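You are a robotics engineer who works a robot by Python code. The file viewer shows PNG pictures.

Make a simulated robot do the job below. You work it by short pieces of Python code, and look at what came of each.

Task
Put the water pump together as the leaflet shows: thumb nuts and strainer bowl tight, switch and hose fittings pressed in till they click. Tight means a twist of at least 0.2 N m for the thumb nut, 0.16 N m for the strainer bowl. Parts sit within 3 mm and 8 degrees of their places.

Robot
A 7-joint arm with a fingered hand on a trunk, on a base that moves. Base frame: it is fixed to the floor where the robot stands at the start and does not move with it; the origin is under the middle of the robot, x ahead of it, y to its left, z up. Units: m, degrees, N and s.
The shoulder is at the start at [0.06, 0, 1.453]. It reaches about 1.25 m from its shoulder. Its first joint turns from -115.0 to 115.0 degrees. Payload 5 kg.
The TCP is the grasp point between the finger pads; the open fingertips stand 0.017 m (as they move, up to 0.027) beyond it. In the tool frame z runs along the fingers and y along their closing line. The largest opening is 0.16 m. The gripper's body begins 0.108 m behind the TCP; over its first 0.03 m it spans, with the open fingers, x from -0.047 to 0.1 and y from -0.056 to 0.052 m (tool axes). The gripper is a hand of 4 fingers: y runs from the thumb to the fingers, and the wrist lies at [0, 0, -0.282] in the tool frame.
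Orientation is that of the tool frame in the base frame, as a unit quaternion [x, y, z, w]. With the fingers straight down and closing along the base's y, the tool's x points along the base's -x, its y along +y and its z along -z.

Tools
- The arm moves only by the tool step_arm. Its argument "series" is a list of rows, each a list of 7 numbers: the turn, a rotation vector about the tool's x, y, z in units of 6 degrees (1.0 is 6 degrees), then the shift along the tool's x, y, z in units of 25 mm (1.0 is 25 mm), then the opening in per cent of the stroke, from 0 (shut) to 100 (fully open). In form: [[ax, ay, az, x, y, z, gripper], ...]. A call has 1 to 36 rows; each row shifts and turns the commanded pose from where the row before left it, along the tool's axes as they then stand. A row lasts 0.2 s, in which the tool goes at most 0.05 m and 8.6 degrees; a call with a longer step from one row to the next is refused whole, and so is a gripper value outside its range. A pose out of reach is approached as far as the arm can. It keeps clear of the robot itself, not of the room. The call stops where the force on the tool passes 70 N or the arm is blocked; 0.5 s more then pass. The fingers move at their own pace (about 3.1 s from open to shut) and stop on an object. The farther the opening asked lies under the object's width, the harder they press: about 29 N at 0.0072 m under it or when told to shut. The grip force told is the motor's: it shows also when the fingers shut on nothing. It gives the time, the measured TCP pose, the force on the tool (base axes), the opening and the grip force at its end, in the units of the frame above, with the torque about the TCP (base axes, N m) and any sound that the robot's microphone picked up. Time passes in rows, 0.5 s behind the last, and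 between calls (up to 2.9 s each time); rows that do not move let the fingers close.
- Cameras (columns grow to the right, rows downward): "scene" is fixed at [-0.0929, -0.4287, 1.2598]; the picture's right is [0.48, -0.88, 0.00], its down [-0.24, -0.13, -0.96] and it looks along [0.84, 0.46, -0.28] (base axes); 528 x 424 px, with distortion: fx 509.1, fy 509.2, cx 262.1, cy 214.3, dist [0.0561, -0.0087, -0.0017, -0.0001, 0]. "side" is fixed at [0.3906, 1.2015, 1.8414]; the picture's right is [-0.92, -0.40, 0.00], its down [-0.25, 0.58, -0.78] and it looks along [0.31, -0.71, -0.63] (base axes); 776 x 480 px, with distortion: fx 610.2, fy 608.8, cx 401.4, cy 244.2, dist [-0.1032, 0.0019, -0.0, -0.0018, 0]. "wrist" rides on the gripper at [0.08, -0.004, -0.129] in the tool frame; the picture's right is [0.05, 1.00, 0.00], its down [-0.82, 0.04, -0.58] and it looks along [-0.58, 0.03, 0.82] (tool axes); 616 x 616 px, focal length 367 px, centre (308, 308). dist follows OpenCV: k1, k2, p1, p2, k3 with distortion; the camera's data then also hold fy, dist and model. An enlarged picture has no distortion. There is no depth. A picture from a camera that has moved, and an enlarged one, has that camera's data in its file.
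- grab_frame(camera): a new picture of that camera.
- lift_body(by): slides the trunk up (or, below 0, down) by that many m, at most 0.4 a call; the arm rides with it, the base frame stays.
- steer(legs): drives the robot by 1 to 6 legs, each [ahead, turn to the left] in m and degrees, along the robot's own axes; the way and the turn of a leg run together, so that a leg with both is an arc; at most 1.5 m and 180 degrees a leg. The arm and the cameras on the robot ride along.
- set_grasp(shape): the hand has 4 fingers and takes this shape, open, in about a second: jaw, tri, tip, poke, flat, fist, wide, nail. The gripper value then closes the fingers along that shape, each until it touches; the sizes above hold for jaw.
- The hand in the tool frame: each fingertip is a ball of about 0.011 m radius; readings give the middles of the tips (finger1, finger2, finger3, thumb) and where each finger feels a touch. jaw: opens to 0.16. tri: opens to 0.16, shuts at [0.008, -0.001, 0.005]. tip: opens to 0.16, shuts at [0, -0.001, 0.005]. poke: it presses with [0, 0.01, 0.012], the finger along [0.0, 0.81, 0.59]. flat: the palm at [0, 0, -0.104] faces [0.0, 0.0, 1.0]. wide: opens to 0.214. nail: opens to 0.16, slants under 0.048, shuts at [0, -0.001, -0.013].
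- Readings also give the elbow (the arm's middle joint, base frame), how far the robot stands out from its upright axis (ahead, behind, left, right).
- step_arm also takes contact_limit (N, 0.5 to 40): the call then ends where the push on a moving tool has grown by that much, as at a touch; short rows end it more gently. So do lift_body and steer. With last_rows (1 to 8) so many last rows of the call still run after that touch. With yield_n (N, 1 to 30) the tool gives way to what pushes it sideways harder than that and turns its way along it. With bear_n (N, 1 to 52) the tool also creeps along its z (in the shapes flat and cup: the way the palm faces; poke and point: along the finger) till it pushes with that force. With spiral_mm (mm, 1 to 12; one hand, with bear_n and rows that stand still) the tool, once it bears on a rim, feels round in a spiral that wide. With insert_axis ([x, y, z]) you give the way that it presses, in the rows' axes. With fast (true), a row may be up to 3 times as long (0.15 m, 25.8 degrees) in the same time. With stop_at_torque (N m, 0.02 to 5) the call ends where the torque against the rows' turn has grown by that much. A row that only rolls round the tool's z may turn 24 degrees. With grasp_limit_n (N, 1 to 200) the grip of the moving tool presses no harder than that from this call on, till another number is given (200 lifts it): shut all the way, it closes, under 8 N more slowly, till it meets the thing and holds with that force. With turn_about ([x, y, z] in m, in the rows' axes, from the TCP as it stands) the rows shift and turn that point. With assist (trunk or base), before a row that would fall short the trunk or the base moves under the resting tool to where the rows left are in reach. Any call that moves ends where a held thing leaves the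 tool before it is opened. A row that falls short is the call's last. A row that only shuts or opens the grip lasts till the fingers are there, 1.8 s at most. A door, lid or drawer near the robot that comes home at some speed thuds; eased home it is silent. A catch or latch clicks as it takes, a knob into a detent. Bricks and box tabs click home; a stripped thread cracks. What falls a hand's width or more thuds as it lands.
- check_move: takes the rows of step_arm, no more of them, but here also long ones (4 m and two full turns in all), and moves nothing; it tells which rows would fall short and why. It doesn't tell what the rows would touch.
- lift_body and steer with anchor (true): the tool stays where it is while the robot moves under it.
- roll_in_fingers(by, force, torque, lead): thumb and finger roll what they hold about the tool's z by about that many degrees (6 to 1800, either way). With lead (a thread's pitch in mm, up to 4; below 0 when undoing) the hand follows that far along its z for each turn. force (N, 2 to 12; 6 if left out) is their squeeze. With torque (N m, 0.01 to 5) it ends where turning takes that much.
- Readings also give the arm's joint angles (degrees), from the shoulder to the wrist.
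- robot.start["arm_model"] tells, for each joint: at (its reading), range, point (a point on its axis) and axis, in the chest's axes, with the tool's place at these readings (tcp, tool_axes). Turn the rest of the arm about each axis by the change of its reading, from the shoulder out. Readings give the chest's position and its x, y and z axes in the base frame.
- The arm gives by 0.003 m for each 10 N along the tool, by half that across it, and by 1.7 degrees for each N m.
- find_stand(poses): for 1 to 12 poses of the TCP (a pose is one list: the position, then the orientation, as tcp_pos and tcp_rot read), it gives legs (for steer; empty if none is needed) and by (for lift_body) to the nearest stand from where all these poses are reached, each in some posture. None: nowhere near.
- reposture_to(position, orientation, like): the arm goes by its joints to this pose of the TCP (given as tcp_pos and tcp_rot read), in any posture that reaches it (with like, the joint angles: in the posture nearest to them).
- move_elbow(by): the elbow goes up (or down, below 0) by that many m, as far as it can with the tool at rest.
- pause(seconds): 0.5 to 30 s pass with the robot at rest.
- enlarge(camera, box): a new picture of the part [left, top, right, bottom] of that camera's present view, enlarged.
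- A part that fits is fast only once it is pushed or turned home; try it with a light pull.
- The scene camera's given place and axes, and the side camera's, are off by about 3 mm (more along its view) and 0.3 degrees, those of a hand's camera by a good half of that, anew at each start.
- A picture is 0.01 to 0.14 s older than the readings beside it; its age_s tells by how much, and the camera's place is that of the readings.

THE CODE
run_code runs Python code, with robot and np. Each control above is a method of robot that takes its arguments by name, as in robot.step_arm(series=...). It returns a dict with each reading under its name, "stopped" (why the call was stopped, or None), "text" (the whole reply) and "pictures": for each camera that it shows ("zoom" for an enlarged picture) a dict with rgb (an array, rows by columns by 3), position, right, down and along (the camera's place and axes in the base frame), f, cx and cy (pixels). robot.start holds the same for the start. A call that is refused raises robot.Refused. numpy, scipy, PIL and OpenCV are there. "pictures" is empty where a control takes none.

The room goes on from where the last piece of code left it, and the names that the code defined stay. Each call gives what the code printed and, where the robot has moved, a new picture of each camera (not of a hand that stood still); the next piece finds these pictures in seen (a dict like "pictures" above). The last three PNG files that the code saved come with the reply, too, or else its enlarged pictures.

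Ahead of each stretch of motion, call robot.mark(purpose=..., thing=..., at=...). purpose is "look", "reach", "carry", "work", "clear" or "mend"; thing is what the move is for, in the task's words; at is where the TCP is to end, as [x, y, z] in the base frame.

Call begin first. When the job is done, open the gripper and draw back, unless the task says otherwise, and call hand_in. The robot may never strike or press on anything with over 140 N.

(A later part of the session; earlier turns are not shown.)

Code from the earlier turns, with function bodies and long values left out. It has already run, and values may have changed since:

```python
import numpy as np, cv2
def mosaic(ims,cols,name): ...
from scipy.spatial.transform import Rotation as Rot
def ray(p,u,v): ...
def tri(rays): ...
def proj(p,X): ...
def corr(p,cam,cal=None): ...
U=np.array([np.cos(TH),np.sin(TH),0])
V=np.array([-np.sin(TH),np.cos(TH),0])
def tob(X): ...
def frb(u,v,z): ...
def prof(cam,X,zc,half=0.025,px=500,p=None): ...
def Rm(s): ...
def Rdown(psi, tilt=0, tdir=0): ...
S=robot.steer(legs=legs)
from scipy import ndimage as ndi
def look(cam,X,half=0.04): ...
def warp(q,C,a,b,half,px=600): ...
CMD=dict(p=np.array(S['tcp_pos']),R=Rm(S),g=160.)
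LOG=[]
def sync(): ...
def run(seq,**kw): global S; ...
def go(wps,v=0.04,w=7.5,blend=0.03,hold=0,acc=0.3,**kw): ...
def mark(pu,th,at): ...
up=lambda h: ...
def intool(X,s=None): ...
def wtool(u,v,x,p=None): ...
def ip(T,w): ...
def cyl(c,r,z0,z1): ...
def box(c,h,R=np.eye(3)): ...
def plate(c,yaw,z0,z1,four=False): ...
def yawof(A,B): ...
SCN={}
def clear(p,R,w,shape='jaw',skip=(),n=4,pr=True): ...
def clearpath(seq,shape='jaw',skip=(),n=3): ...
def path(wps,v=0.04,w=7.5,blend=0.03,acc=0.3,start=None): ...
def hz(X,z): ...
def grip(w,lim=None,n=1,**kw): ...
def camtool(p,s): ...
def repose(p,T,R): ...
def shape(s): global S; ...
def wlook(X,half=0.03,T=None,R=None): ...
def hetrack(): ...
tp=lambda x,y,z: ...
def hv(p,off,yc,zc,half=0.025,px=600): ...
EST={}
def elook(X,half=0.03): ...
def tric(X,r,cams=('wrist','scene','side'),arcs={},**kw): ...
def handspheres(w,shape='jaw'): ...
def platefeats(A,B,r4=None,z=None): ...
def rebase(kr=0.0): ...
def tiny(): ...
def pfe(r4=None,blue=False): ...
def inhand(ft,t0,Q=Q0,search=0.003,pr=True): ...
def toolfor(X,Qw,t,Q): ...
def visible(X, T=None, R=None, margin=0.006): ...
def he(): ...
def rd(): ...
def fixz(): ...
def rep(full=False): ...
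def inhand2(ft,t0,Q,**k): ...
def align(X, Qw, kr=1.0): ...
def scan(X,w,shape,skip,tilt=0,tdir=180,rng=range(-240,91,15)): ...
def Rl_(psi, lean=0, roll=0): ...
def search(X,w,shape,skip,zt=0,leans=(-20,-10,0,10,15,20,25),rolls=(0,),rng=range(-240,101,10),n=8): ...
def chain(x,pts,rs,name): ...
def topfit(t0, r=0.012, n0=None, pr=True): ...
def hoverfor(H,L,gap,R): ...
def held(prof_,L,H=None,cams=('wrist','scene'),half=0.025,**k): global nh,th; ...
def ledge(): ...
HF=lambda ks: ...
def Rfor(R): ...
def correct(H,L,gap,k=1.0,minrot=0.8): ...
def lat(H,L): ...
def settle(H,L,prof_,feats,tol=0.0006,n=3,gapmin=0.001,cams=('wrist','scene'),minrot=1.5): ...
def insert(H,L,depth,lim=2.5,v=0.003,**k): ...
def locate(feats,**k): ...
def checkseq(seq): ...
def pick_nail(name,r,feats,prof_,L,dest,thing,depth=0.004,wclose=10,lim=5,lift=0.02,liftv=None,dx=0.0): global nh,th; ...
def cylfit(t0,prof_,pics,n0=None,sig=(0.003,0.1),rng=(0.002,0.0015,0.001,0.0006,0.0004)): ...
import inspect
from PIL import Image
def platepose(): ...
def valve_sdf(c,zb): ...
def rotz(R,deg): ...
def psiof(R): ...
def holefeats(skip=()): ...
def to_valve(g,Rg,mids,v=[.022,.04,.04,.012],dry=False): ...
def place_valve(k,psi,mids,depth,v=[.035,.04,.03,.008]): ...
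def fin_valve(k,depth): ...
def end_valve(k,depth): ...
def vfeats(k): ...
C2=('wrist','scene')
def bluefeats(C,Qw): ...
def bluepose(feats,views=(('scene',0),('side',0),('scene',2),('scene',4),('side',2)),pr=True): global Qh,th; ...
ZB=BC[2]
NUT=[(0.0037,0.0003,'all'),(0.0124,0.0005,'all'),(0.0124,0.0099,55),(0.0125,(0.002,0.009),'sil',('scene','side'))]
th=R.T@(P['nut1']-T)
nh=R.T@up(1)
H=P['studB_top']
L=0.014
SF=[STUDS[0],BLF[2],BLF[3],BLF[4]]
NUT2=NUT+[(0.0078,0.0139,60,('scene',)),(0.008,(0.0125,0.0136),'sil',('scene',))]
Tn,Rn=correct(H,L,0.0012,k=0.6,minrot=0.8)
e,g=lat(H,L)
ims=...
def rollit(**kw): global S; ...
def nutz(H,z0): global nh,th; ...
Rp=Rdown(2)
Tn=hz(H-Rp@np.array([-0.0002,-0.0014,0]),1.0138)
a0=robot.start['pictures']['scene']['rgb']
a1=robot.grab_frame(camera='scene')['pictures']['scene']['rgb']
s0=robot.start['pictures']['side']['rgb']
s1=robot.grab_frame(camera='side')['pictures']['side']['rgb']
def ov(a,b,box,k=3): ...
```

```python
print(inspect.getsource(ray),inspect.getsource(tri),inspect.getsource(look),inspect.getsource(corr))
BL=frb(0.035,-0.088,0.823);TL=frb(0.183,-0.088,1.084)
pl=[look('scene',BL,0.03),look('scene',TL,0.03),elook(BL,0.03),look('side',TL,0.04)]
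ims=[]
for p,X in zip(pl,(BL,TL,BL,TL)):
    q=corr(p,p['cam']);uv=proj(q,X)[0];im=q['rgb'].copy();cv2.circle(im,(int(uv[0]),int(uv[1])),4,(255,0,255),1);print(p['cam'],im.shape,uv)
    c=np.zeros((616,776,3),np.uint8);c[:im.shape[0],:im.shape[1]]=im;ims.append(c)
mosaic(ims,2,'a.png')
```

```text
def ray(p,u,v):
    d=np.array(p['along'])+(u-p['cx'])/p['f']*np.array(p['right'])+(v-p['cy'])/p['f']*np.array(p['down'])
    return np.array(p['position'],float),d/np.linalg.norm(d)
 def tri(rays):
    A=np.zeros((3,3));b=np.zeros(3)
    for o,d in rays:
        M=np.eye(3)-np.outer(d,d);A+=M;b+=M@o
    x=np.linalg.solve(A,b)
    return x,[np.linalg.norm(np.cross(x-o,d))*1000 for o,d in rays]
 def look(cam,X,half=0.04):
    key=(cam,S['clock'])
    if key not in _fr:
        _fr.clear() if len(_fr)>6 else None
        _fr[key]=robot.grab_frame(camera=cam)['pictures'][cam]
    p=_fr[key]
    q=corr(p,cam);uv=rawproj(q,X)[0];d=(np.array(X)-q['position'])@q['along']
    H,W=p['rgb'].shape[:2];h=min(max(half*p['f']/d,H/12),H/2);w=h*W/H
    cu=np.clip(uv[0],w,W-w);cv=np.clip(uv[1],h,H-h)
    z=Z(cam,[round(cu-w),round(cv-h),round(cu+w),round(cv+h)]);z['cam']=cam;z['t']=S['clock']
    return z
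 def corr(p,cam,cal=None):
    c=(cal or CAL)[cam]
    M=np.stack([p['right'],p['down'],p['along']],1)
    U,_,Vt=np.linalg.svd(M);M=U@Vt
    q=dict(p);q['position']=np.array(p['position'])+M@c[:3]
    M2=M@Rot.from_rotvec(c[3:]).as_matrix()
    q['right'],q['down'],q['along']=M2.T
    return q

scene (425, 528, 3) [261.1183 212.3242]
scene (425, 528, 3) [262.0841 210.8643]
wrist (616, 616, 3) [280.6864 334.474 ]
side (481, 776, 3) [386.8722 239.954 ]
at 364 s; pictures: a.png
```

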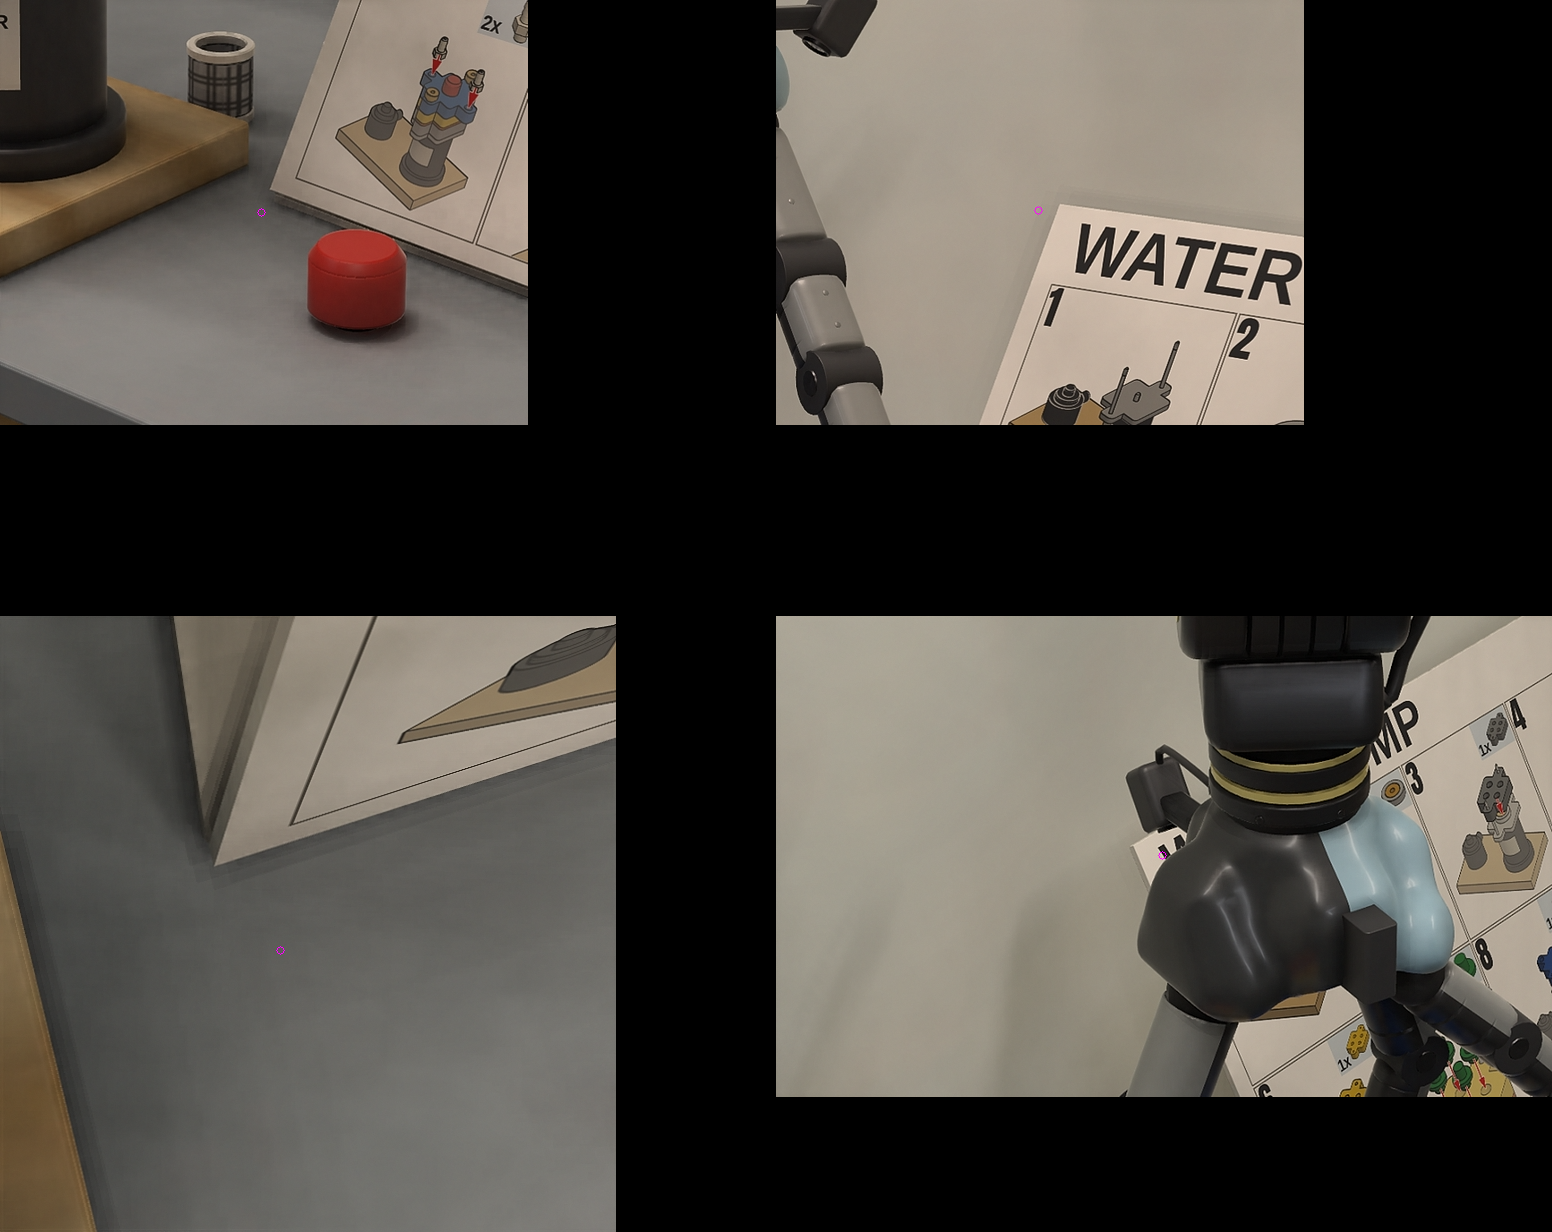

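```python
qs=[corr(p,p['cam']) for p in pl]
BLn,e1=tri([ray(qs[0],271,190),ray(qs[2],215,866-616)]);TLn,e2=tri([ray(qs[1],1059-776,205),ray(qs[3],1134-776,845-616)])
print(np.round(tob(BLn)*1000,1),e1,np.round(tob(TLn)*1000,1),e2)
# right bottom corner from the scene camera on the plane of the left one
p=look('scene',frb(0.035,-0.47,0.825),0.03);q=corr(p,'scene');Image.fromarray(q['rgb']).save('a.png')
b0,t0=tob(BLn),tob(TLn);ez=(t0-b0)/np.linalg.norm(t0-b0);yawl=np.arctan2(ez[1],ez[0]);print('yaw',np.degrees(yawl))
ey=np.array([np.sin(yawl),-np.cos(yawl),0]);ex=np.cross(ey,ez);ex*=np.sign(ex[0])
Lh=np.linalg.norm(t0-b0)
SCN['leaflet']=box(b0+ez*Lh/2+ey*0.195+ex*0.002,np.array([0.002,0.195,Lh/2]),np.stack([ex,ey,ez],1))
for psi in range(70,-311,-15):
    c=clear(hz(H,1.0125),Rdown(psi),30,'tip',skip=('studB','bluep','stack'),n=2);print(psi,c)
sp,nm=handspheres(30,'tip');print([(n,np.round(s*1000).tolist()) for s,n in zip(sp,nm) if n.startswith('sq')][::3])
```

```text
[ 49.  -81.1 825. ] [np.float64(0.11071750151886069), np.float64(0.11071750151877122)] [ 197.7  -87.1 1084.5] [np.float64(0.18358168951250645), np.float64(0.1835816895126404)]
yaw -2.306050169413422
70 [(22.4, 'studA', 'f1_2'), (62.3, 'flange', 'nail')]
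55 [(40.1, 'studA', 'f1_2'), (62.3, 'flange', 'nail')]
40 [(62.3, 'flange', 'nail'), (62.7, 'studA', 'f1_2')]
25 [(62.3, 'flange', 'nail'), (70.6, 'motor', 'nail')]
10 [(62.6, 'flange', 'nail'), (71.6, 'motor', 'nail')]
-5 [(62.1, 'flange', 'nail'), (72.2, 'motor', 'nail')]
-20 [(61.8, 'flange', 'nail'), (70.4, 'motor', 'nail')]
-35 [(61.8, 'flange', 'nail'), (69.5, 'motor', 'nail')]
-50 [(61.5, 'wall', 'f3_2'), (61.8, 'flange', 'nail')]
-65 [(50.7, 'wall', 'f3_2'), (60.0, 'studA', 'th_1')]
-80 [(48.5, 'wall', 'f3_2'), (55.2, 'studA', 'th_1')]
-95 [(35.2, 'leaflet', 'f3_2'), (49.7, 'wall', 'f1_2')]
-110 [(6.2, 'leaflet', 'f3_2'), (49.0, 'wall', 'f1_2')]
-125 [(13.8, 'leaflet', 'f3_2'), (57.0, 'wall', 'f1_2')]
-140 [(3.3, 'leaflet', 'f1_2'), (61.8, 'flange', 'nail')]
-155 [(17.6, 'leaflet', 'f1_2'), (61.8, 'flange', 'nail')]
-170 [(41.6, 'leaflet', 'f1_2'), (61.9, 'flange', 'nail')]
-185 [(62.8, 'flange', 'nail'), (68.9, 'leaflet', 'f1_2')]
-200 [(62.3, 'flange', 'nail'), (70.8, 'motor', 'nail')]
-215 [(62.3, 'flange', 'nail'), (69.6, 'studA', 'f3_1')]
-230 [(46.8, 'studA', 'f3_2'), (62.3, 'flange', 'nail')]
-245 [(26.5, 'studA', 'f3_2'), (62.3, 'flange', 'nail')]
-260 [(20.8, 'studA', 'f3_2'), (62.3, 'flange', 'nail')]
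-275 [(23.8, 'studA', 'f1_2'), (62.3, 'flange', 'nail')]
-290 [(22.4, 'studA', 'f1_2'), (62.3, 'flange', 'nail')]
-305 [(40.1, 'studA', 'f1_2'), (62.3, 'flange', 'nail')]
[]
at 364 s; pictures: a.png
```

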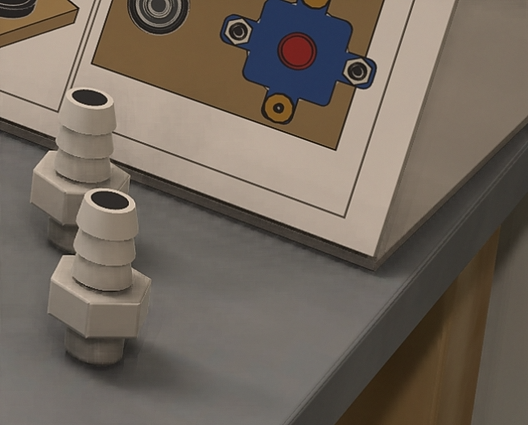

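```python
locate(SF);rebase();CMD['R']=Rdown(-202.2)
ZR=1.0132
wps=[(hz(H,1.036),Rdown(-190),32),(hz(H,1.045)-U*0.012+V*0.01,Rdown(-130)),(hz(H,1.04)-U*0.004,Rdown(-50)),(hz(H,1.036),Rdown(10)),(hz(H,1.034),Rdown(50)),(hz(H,ZR),Rdown(55))]
seq=path(wps,v=0.012,w=8.4,blend=0.004);SCN['nutB']=cyl(tob(H),.0127,ZB,1.0095)
print(len(seq),clearpath(seq,'tip',skip=('studB',),n=4));checkseq(seq)
```

```text
EST [  53.76   -0.01 1013.16] -cmd [1.65 0.39 0.36] -read [1.7 0.4 0.4] rot-cmd [ 0.05 -0.02 -0.07] res 0.03 r [10.4, 7.4]
36 [(2.3, 'bluep', 'nail', 35), (3.2, 'nutB', 'f2_2', 0), (22.8, 'stack', 'nail', 35), (26.3, 'leaflet', 'f1_2', 8)]
every row is in reach
at 364 s; pictures: scene, wrist, side, 1587_zoom.png, 1589_zoom.png, 1590_zoom.png
```

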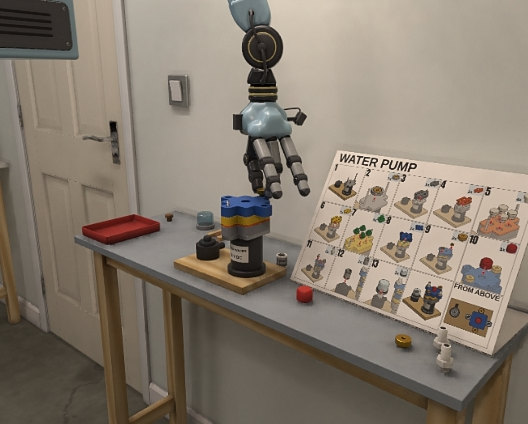

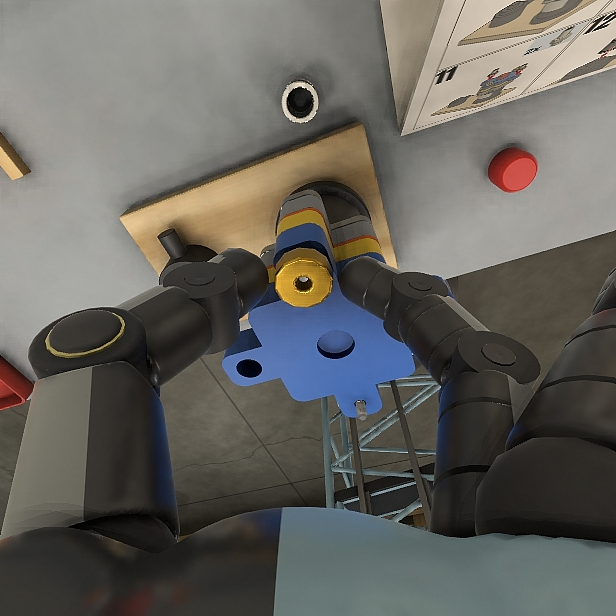

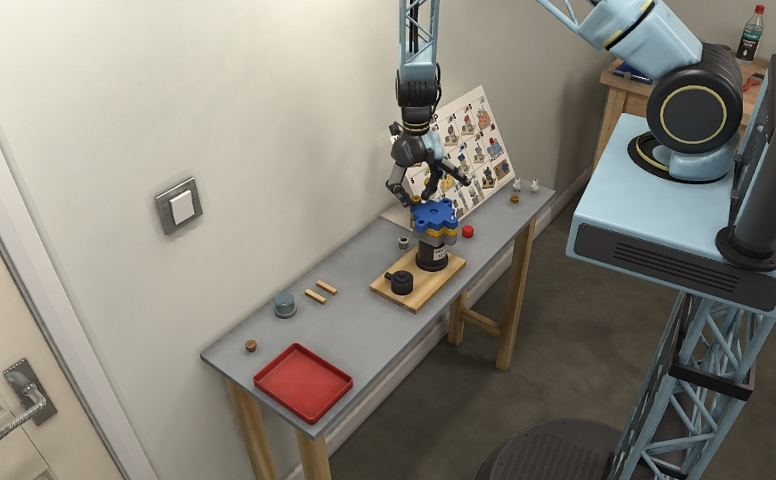

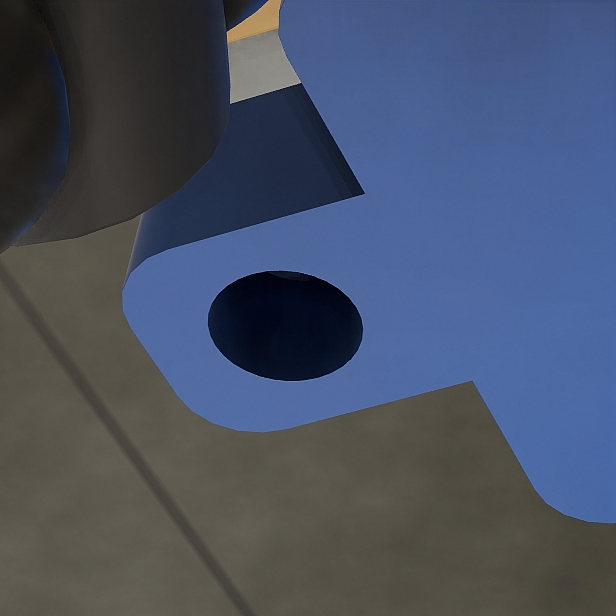

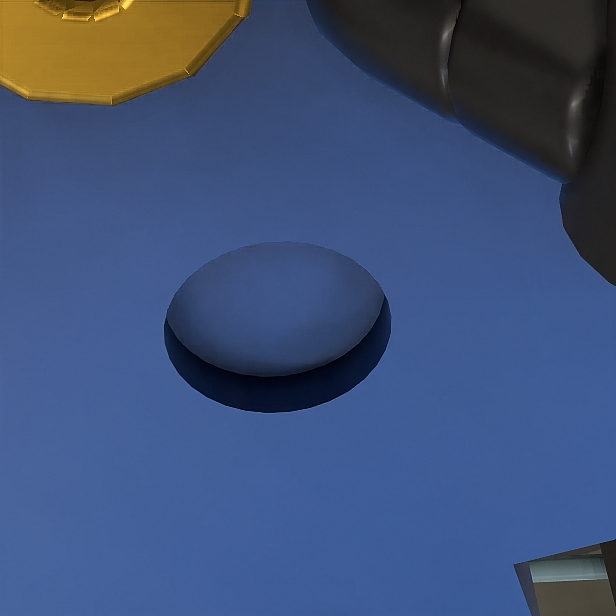

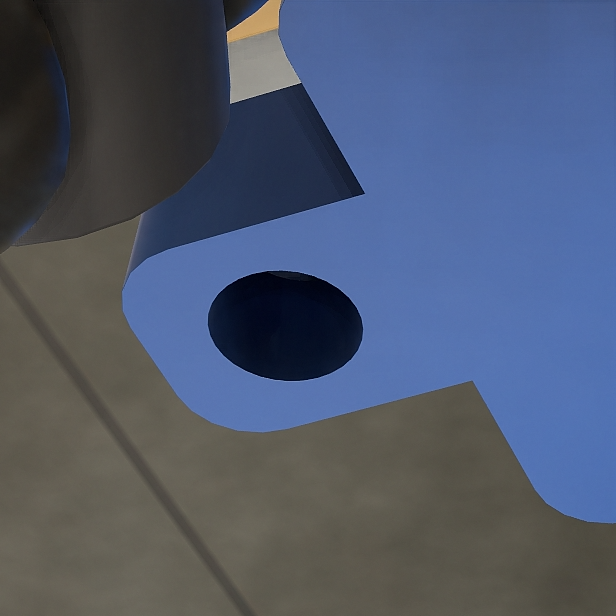

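```python
CMD['R']=Rot.from_matrix([Rm(S),Rdown(-202.2)]).mean().as_matrix()
mark('mend','thumb nut',hz(H,ZR))
seq=path(wps[:-1]+[(hz(H,1.027),Rdown(55))],v=0.012,w=8.4,blend=0.004);run(seq)
X=nutz(H,1.0095);tiny()
```

```text
t 371.8 tcp [  51.8   -2.2 1027. ] err [-0.3 -2.6  0. ] [-0.23  0.54  0.23] F [0.1, -0.6, 1.2] M [-0.03, 0.01, -0.01] w 0.0322 ff 0.1 elbow [-0.11 -0.11  1.73]
    fingertips: [[0.0297, 0.1252, -0.0151], [0.0006, 0.026, 0.0059], [-0.0303, 0.1247, -0.015], [-0.0003, -0.0294, 0.0038]]
    joint angles: [34.5, 52.3, 23.5, 117.3, -55.8, 23.0, -101.1]
EST [  51.55   -1.78 1026.64] -cmd [-0.61 -2.2  -0.36] -read [-0.3  0.4 -0.4] rot-cmd [-0.26  0.57  0.2 ] res 0.22 r [2.0, 10.4, 7.4]
held [-2.12  0.81 17.09] tilt u,v [1.  0.3] bottom-hole [-0.48 -0.15 -7.7 ]
nut top 1009.53  gap 2.99
at 372 s; pictures: scene, wrist, side, z.png
```

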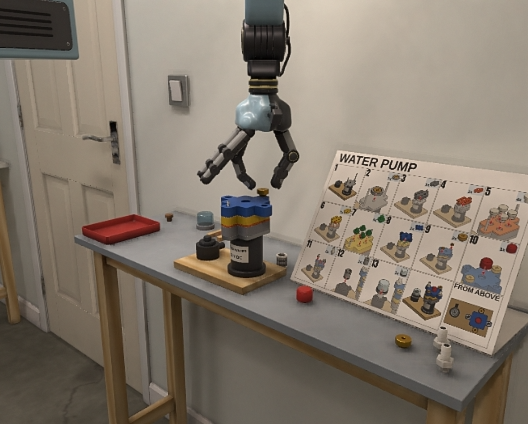

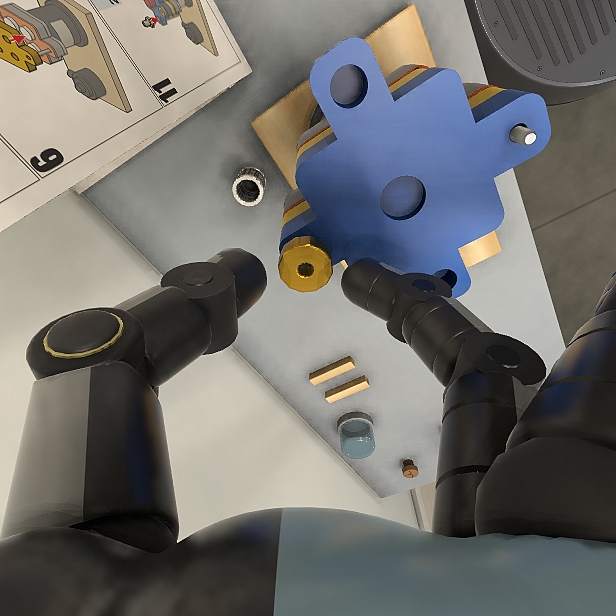

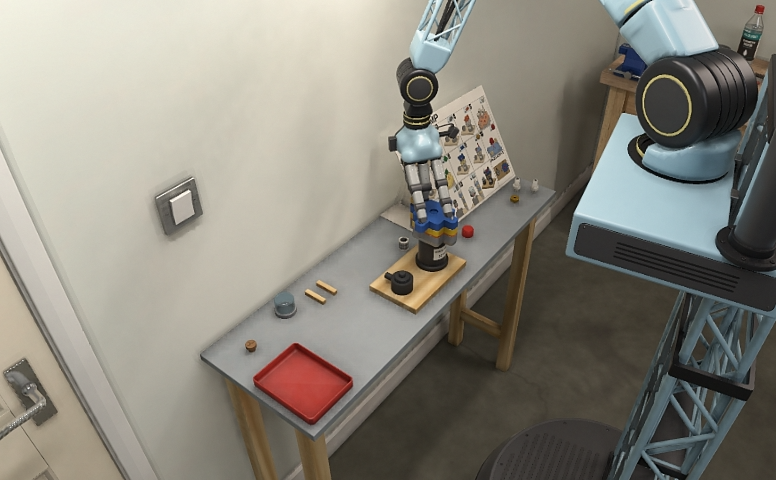

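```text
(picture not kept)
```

```python
def rollseq(p,R,deg,g,step=23.5):
    n=int(np.ceil(abs(deg)/step));out=[]
    for i in range(1,n+1): out.append((p,R@Rot.from_euler('z',deg*i/n,degrees=True).as_matrix(),g))
    return out
def strokes(n,deg,wo=32,wc=15,back=True,first_back=False):
    # clockwise seen from above = positive about the tool's z
    p,R=CMD['p'],CMD['R'];seq=[]
    for i in range(n):
        if first_back:
            seq+=rollseq(p,R,-deg,wo);R=seq[-1][1];seq+=[(p,R,wo)]
        seq+=[(p,R,wc)]+rollseq(p,R,deg,wc);R=seq[-1][1];seq+=[(p,R,wo)]
        first_back=True
    return seq
rebase()
mark('work','thumb nut',hz(H,ZR))
go([(hz(H,1.022),CMD['R']),(hz(H,ZR),CMD['R'])],v=0.004,blend=0.002,contact_limit=3)
X=nutz(H,1.0095)
assert not S['stopped'] and np.hypot(*(EST['T']-H)[:2])<0.0016
rebase()
run(strokes(1,160),grasp_limit_n=8)
X=nutz(H,1.009);tiny()
```

```text
t 373.0 tcp [  51.2    1.2 1013.2] err [-1.   0.8  0. ] [-0.39  0.57  0.08] F [-0.6, -0.2, 0.5] M [0.01, 0.01, 0.01] w 0.0322 ff 0.0 elbow [-0.1  -0.1   1.72]
    fingertips: [[0.0297, 0.1252, -0.0151], [0.0006, 0.026, 0.0059], [-0.0303, 0.1247, -0.015], [-0.0003, -0.0294, 0.0038]]
    joint angles: [33.1, 53.6, 22.1, 116.7, -56.7, 21.8, -99.9]
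EST [  51.58    1.15 1012.46] -cmd [-0.58  0.73 -0.74] -read [ 0.4 -0.1 -0.7] rot-cmd [-0.32  0.57  0.05] res 0.23 r [2.0, 10.4, 7.4]
held [ 0.4  -0.75  2.94] tilt u,v [1.  0.5] bottom-hole [-0.46 -0.16 -7.71]
nut top 1009.52  gap 2.97
t 376.9 tcp [  52.1    1.2 1013.9] err [0.5 0.1 1.4] [-0.08  0.41  0.09] F [-0.5, -0.1, -0.5] M [0.01, -0.01, 0.01] w 0.0317 ff 0.0 elbow [-0.09  0.03  1.74]
    fingertips: [[0.0297, 0.1179, -0.0096], [0.0006, 0.026, 0.0059], [-0.0299, 0.1191, -0.0104], [-0.0003, -0.0294, 0.0038]]
    joint angles: [11.9, 50.7, -3.1, 116.8, 10.1, 13.0, 1.2]
EST [  52.43    3.61 1013.46] -cmd [0.84 2.46 1.  ] -read [ 0.3  2.4 -0.4] rot-cmd [-0.1   0.39 -0.01] res 0.02 r [7.4, 7.4]
held [-3.13  0.58  4.5 ] tilt u,v [-0.8 -0.4] bottom-hole [ 0.17  0.11 -8.26]
nut top 1008.97  gap 2.42
at 377 s; pictures: scene, wrist, side, z.png
```

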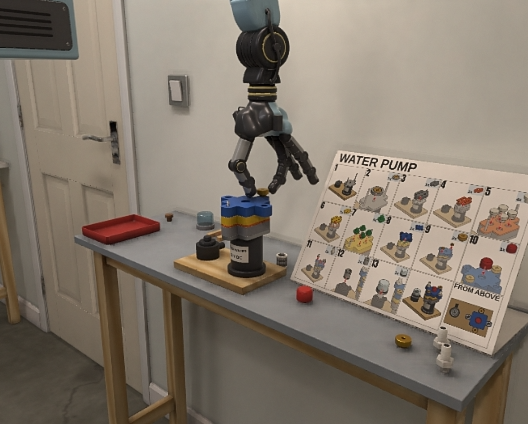

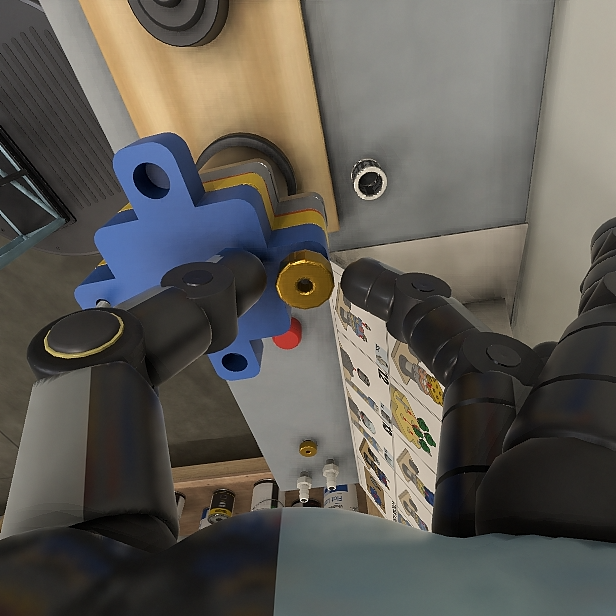

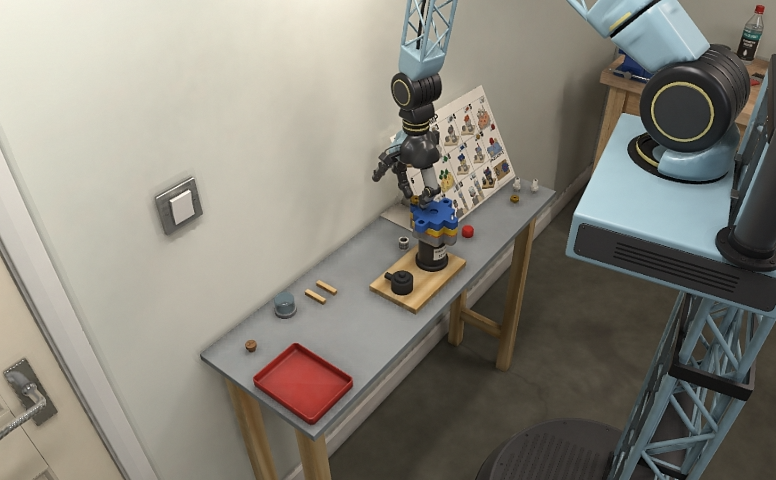

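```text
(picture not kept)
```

```python
def more(n,deg=160,shift=None,**kw):
    while n>0:
        m=min(n,2);n-=m;seq=[]
        if shift is not None:
            # fold the small re-centring into the first row of the return swing
            p=CMD['p']+shift;R=CMD['R']@Rot.from_euler('z',-8,degrees=True).as_matrix();keep=dict(CMD)
            seq=[(p,R,32)]+rollseq(p,R,-(deg-8),32);R=seq[-1][1];seq+=[(p,R,32)]
            CMD['p'],CMD['R']=p,R;seq+=strokes(m,deg);CMD.update(keep);shift=None
        else: seq=strokes(m,deg,first_back=True)
        run(seq,**kw)
        if S['stopped']: break
more(4,shift=-V*0.0013-U*0.0002-up(0.0002))
X=nutz(H,1.0072);mosaic(EST['cims']+[prof('scene',H,1.002,0.02,400)],3,'a.png')
```

```text
t 388.0 tcp [  50.5   -0.1 1012.6] err [-0.9  0.1  0.3] [-0.16  0.49  0.09] F [0.4, -0.5, 1.0] M [-0.01, 0.0, 0.02] w 0.0305 ff 0.1 elbow [-0.09  0.03  1.74]
    fingertips: [[0.0297, 0.1197, -0.0103], [0.0003, 0.0269, 0.0069], [-0.0301, 0.1197, -0.0106], [-0.0003, -0.0278, 0.004]]
    joint angles: [12.5, 50.7, -2.5, 116.9, 7.9, 13.0, 3.1]
t 398.8 tcp [  50.1   -0.4 1012.6] err [-1.2 -0.2  0.3] [-0.4   0.41 -0.06] F [0.0, 0.8, 0.6] M [-0.02, -0.02, -0.02] w 0.0322 ff 0.2 elbow [-0.09  0.03  1.74]
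    fingertips: [[0.0291, 0.1199, -0.0106], [0.0003, 0.0256, 0.0063], [-0.0301, 0.1197, -0.0106], [-0.0003, -0.0278, 0.004]]
    joint angles: [12.5, 50.7, -2.5, 116.9, 6.7, 13.0, 4.5]
EST [  51.48    1.08 1013.82] -cmd [0.1  1.24 1.56] -read [1.3 1.4 1.2] rot-cmd [-0.37  0.41 -0.17] res 0.02 r [7.3, 7.3]
held [-0.79  0.88  6.35] tilt u,v [-0.4 -0.2] bottom-hole [ 0.02 -0.32 -9.76]
nut top 1007.47  gap 0.93
at 402 s; pictures: scene, wrist, side, a.png
```

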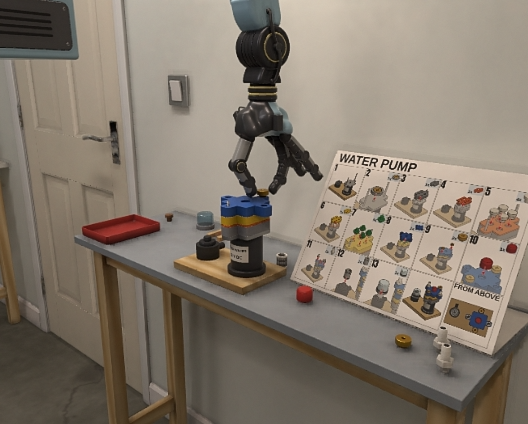

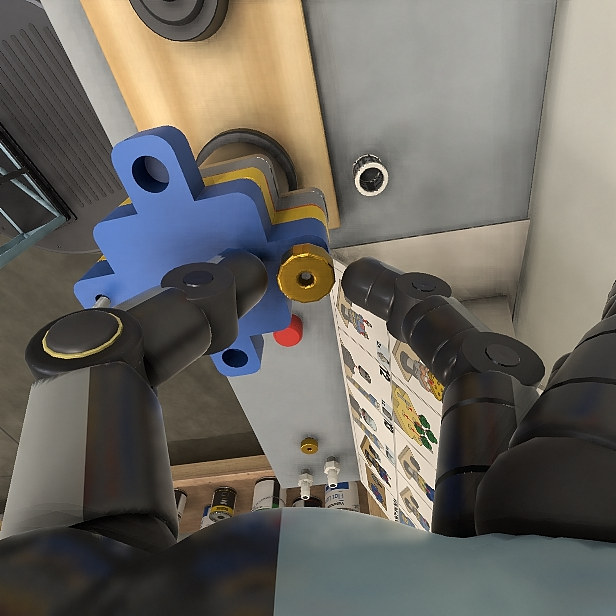

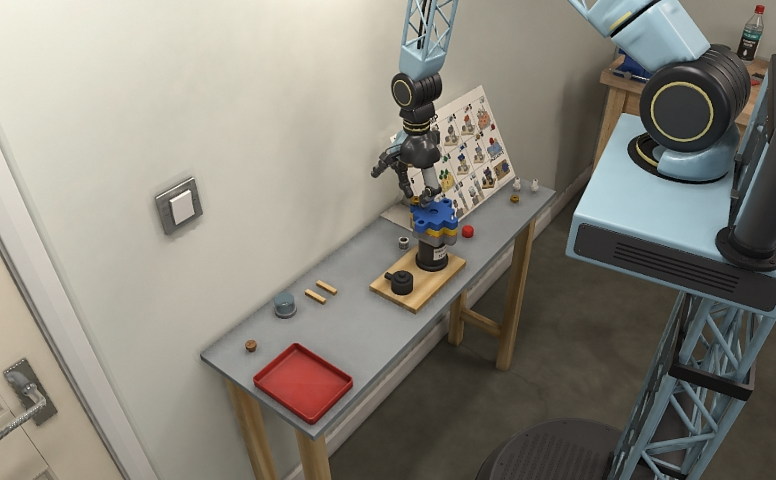

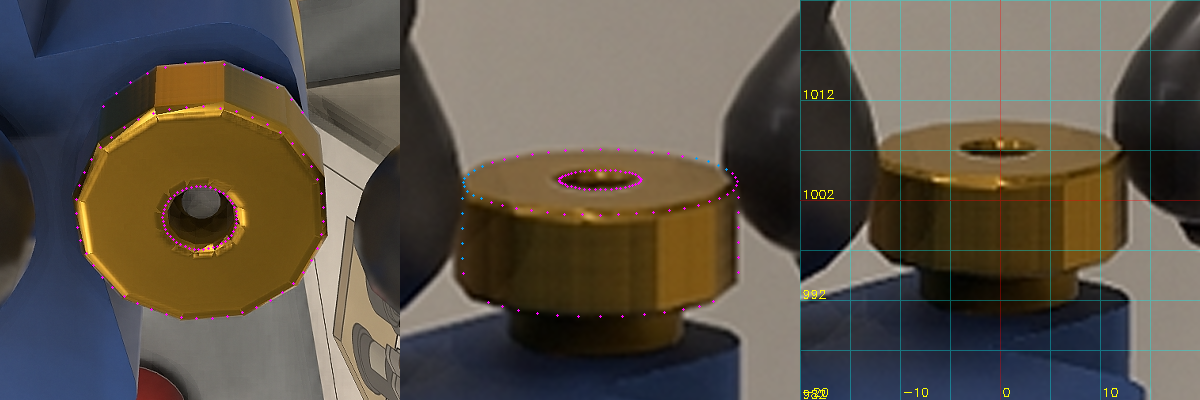

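```python
more(2,shift=-up(0.0009),stop_at_torque=0.09)
if S['stopped']: CMD['R']=Rdown(psiof(Rm(S)));CMD['g']=15
X=nutz(H,1.0068);mosaic(EST['cims']+[prof('scene',H,1.002,0.02,400)],3,'a.png');print(psiof(Rm(S)))
```

```text
t 415.1 tcp [  51.3    0.5 1012.6] err [-0.1  0.7  1.2] [-0.32  0.33 -0.06] F [-0.5, 0.0, 0.7] M [0.01, -0.01, 0.0] w 0.0323 ff 0.1 elbow [-0.09  0.03  1.73]
    fingertips: [[0.0302, 0.1191, -0.0089], [-0.0002, 0.027, 0.0057], [-0.0307, 0.1143, -0.0066], [-0.0003, -0.0278, 0.004]]
    joint angles: [12.8, 50.8, -2.1, 116.9, 5.9, 12.9, 5.1]
EST [  51.6     1.71 1012.67] -cmd [0.22 1.86 1.32] -read [0.3 1.2 0.1] rot-cmd [-0.34  0.36 -0.05] res 0.02 r [7.4, 7.3]
held [-1.46  0.93  5.27] tilt u,v [-0.1 -0.5] bottom-hole [-0.05 -0.28 -9.82]
nut top 1007.41  gap 0.86
-105.06442324271835
at 419 s; pictures: scene, wrist, side, a.png
```

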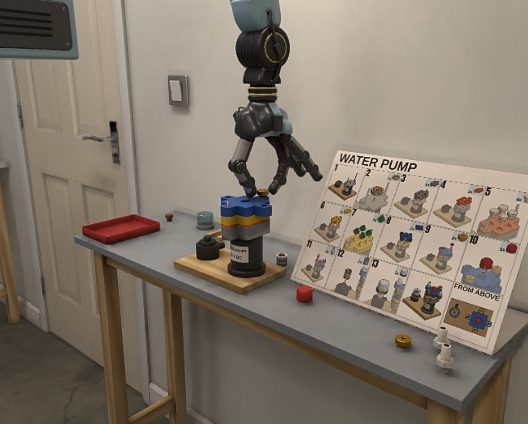

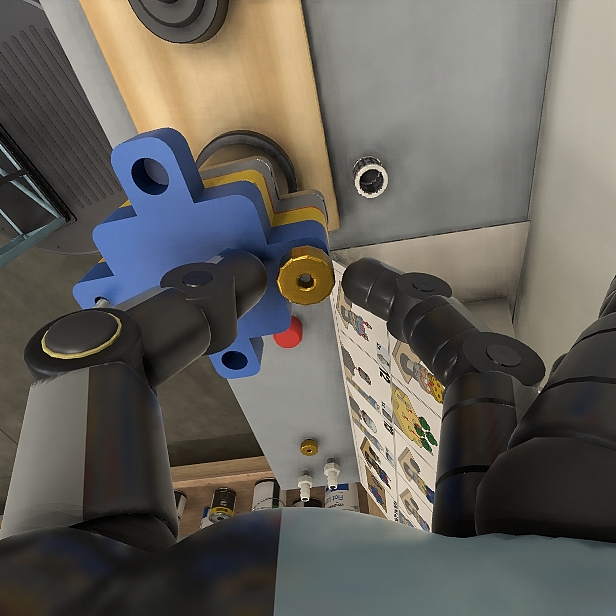

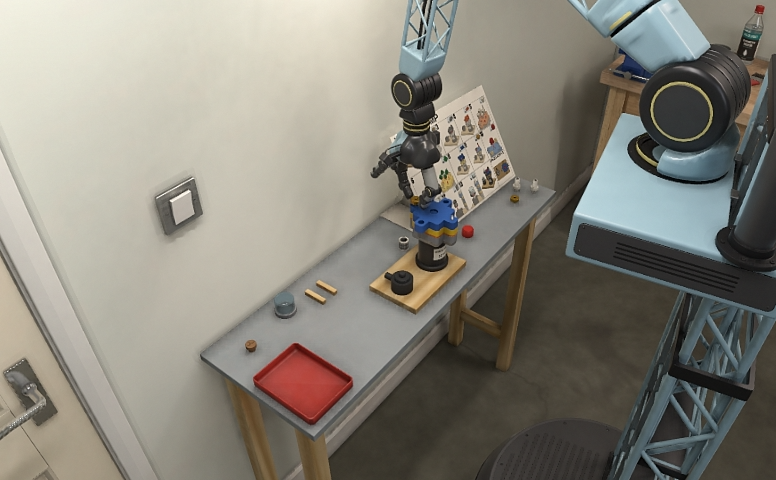

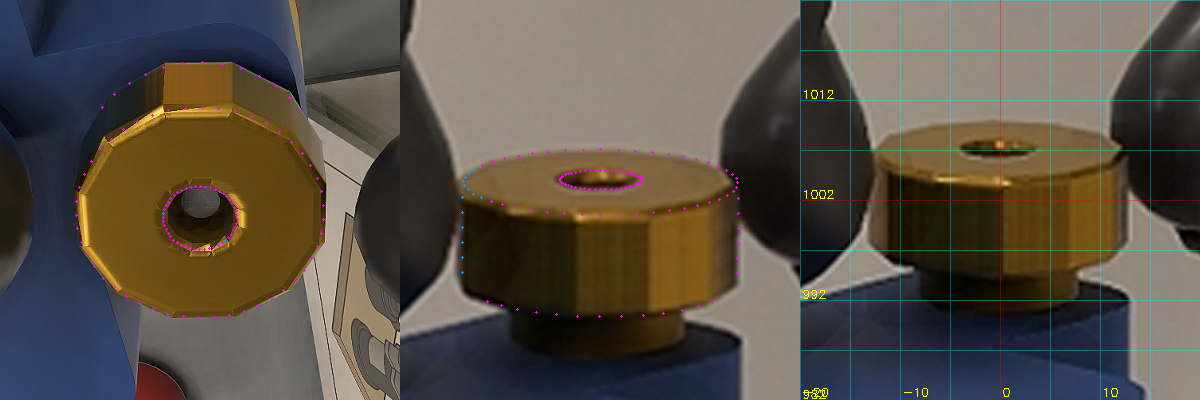

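```python
def nutang(X,p=None):
    q=corr(p or elook(X,0.02),'wrist');px=400;half=0.016
    im=warp(q,X,U,V,half,px);f=np.log(im.astype(np.float32)+12);s=2*half/px
    g=np.sqrt(sum(ndi.gaussian_gradient_magnitude(f[...,k],1.2)**2 for k in range(3)))
    d=q['position']-X;a0=np.arctan2(d@V,d@U)
    t=a0+np.pi+np.radians(np.linspace(-75,75,150));best=[]
    for ph in np.arange(0,30,0.5):
        r=0.01225/np.cos((t-np.radians(ph))%(np.pi/6)-np.pi/12);b=0
        for dx in np.linspace(-.0006,.0006,9):
            for dy in np.linspace(-.0006,.0006,9):
                uu=((dx+r*np.cos(t)+half)/s-.5).astype(np.float32);vv=((half-dy-r*np.sin(t))/s-.5).astype(np.float32)
                b=max(b,np.sqrt(cv2.remap(g,uu[None],vv[None],cv2.INTER_LINEAR)).mean())
        best.append(b)
    ph=np.argmax(best)*.5;im=im.copy()
    for k in range(12):
        a=np.radians(ph+30*k);cv2.circle(im,(int((0.0127*np.cos(a)+half)/s),int((half-0.0127*np.sin(a))/s)),3,(255,0,255),-1)
    EST['nim']=im;print('vertices at',ph,'flats (psi) at',(ph+15)%30);return ph
X=hz(H,1.0074);ph=nutang(X)
mosaic([cv2.resize(EST['nim'],(500,500)),prof('scene',H,0.996,0.012,500),prof('side',H,0.996,0.015,500)],3,'a.png')
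```

```text
vertices at 19.5 flats (psi) at 4.5
at 423 s; pictures: a.png
```

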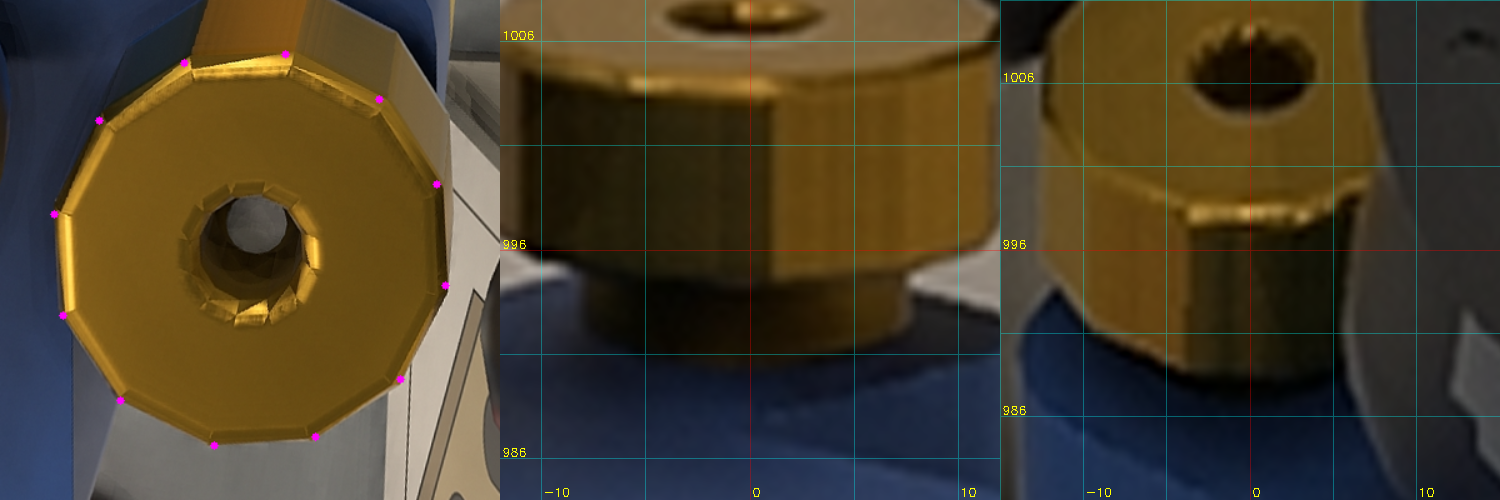

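```python
locate(SF);rebase()
CMD['p']=CMD['p']-V*0.0006   # the tool sits further left at this yaw than at yaw 0
p,R=CMD['p'],CMD['R'];ps0=psiof(R);print(ps0)
seq=rollseq(p,R,-(-3.5-ps0),32);Rt=rotz(seq[-1][1],8)
seq+=[(hz(H,1.0105),Rt,32)]*2
mark('work','thumb nut',hz(H,1.0105));run(seq)
X=nutz(H,1.0074);print(np.round(tob(EST['T'])*1000,1));tiny()
```

```text
EST [  51.69    1.73 1012.67] -cmd [0.31 1.88 1.31] -read [0.4 1.2 0.1] rot-cmd [-0.34  0.36 -0.07] res 0.01 r [7.4, 7.3]
-104.99999999999997
t 428.2 tcp [  52.3   -1.4 1010.6] err [ 0.2 -1.8  0.1] [-0.79  0.57 -0.18] F [-0.2, -0.4, 0.7] M [0.0, -0.02, 0.01] w 0.0327 ff 0.0 elbow [-0.09 -0.06  1.73]
    fingertips: [[0.0293, 0.1251, -0.015], [-0.0002, 0.027, 0.0057], [-0.0297, 0.1242, -0.0151], [0.0, -0.0285, 0.004]]
    joint angles: [25.9, 52.1, 13.4, 116.6, -43.1, 16.7, -60.1]
EST [  51.8    -1.18 1010.28] -cmd [-0.36 -1.6  -0.22] -read [-0.5  0.2 -0.3] rot-cmd [-0.76  0.51 -0.2 ] res 0.04 r [10.4, 7.4, 7.4]
held [-0.58  1.47  2.76] tilt u,v [0.8 0.1] bottom-hole [-0.12 -0.14 -9.73]
nut top 1007.50  gap 0.95
[  51.8   -1.2 1010.3]
at 430 s; pictures: scene, wrist, side, z.png
```

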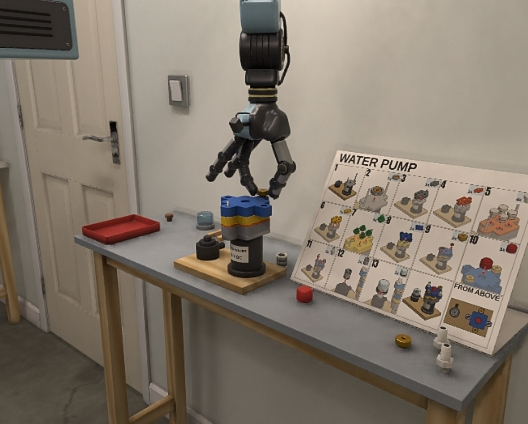

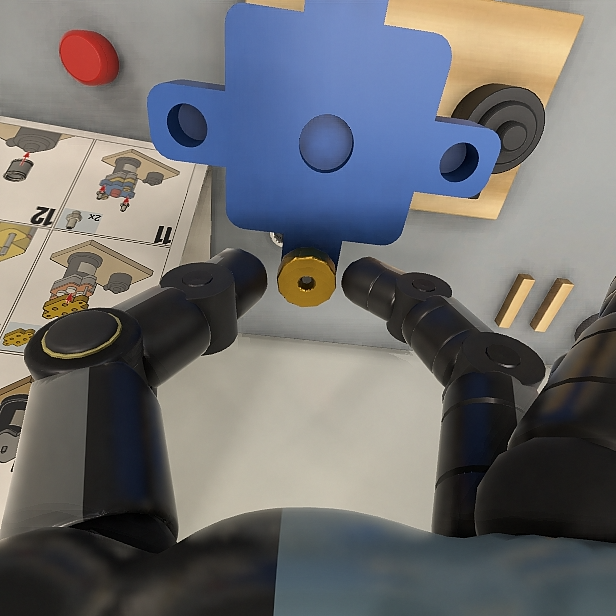

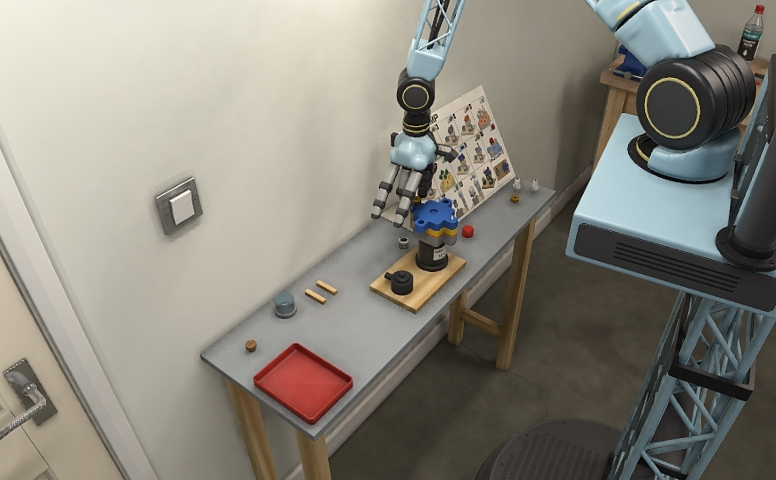

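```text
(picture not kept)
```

```python
rebase()
run([(CMD['p']+V*0.0015+U*0.0003,CMD['R'],32),(CMD['p']+V*0.0015+U*0.0003,CMD['R'],0),(CMD['p']+V*0.0015+U*0.0003,CMD['R'],0)],grasp_limit_n=200)
mosaic([prof('scene',H,1.01,0.08,700),prof('side',H,1.01,0.1,700)],2,'a.png')
```

```text
t 434.9 tcp [  51.2   -0.3 1008.5] err [-0.9 -0.6 -1.8] [-0.66  0.48 -0.29] F [0.7, -1.3, -0.7] M [0.07, -0.03, -0.03] w 0.0217 ff 29.0 elbow [-0.1  -0.06  1.73]
    mean force: [-0.19, -0.21, 0.1]
    fingertips: [[0.0294, 0.1002, 0.0024], [0.0002, 0.0187, 0.0059], [-0.03, 0.096, 0.0045], [-0.0004, -0.0225, 0.0027]]
    touch: [-, [0.0011, 0.0125, 0.0055], -, [-0.0008, -0.0125, 0.0027]]
    joint angles: [25.8, 52.1, 13.5, 116.7, -43.0, 16.6, -59.9]
at 435 s; pictures: scene, wrist, side, a.png
```

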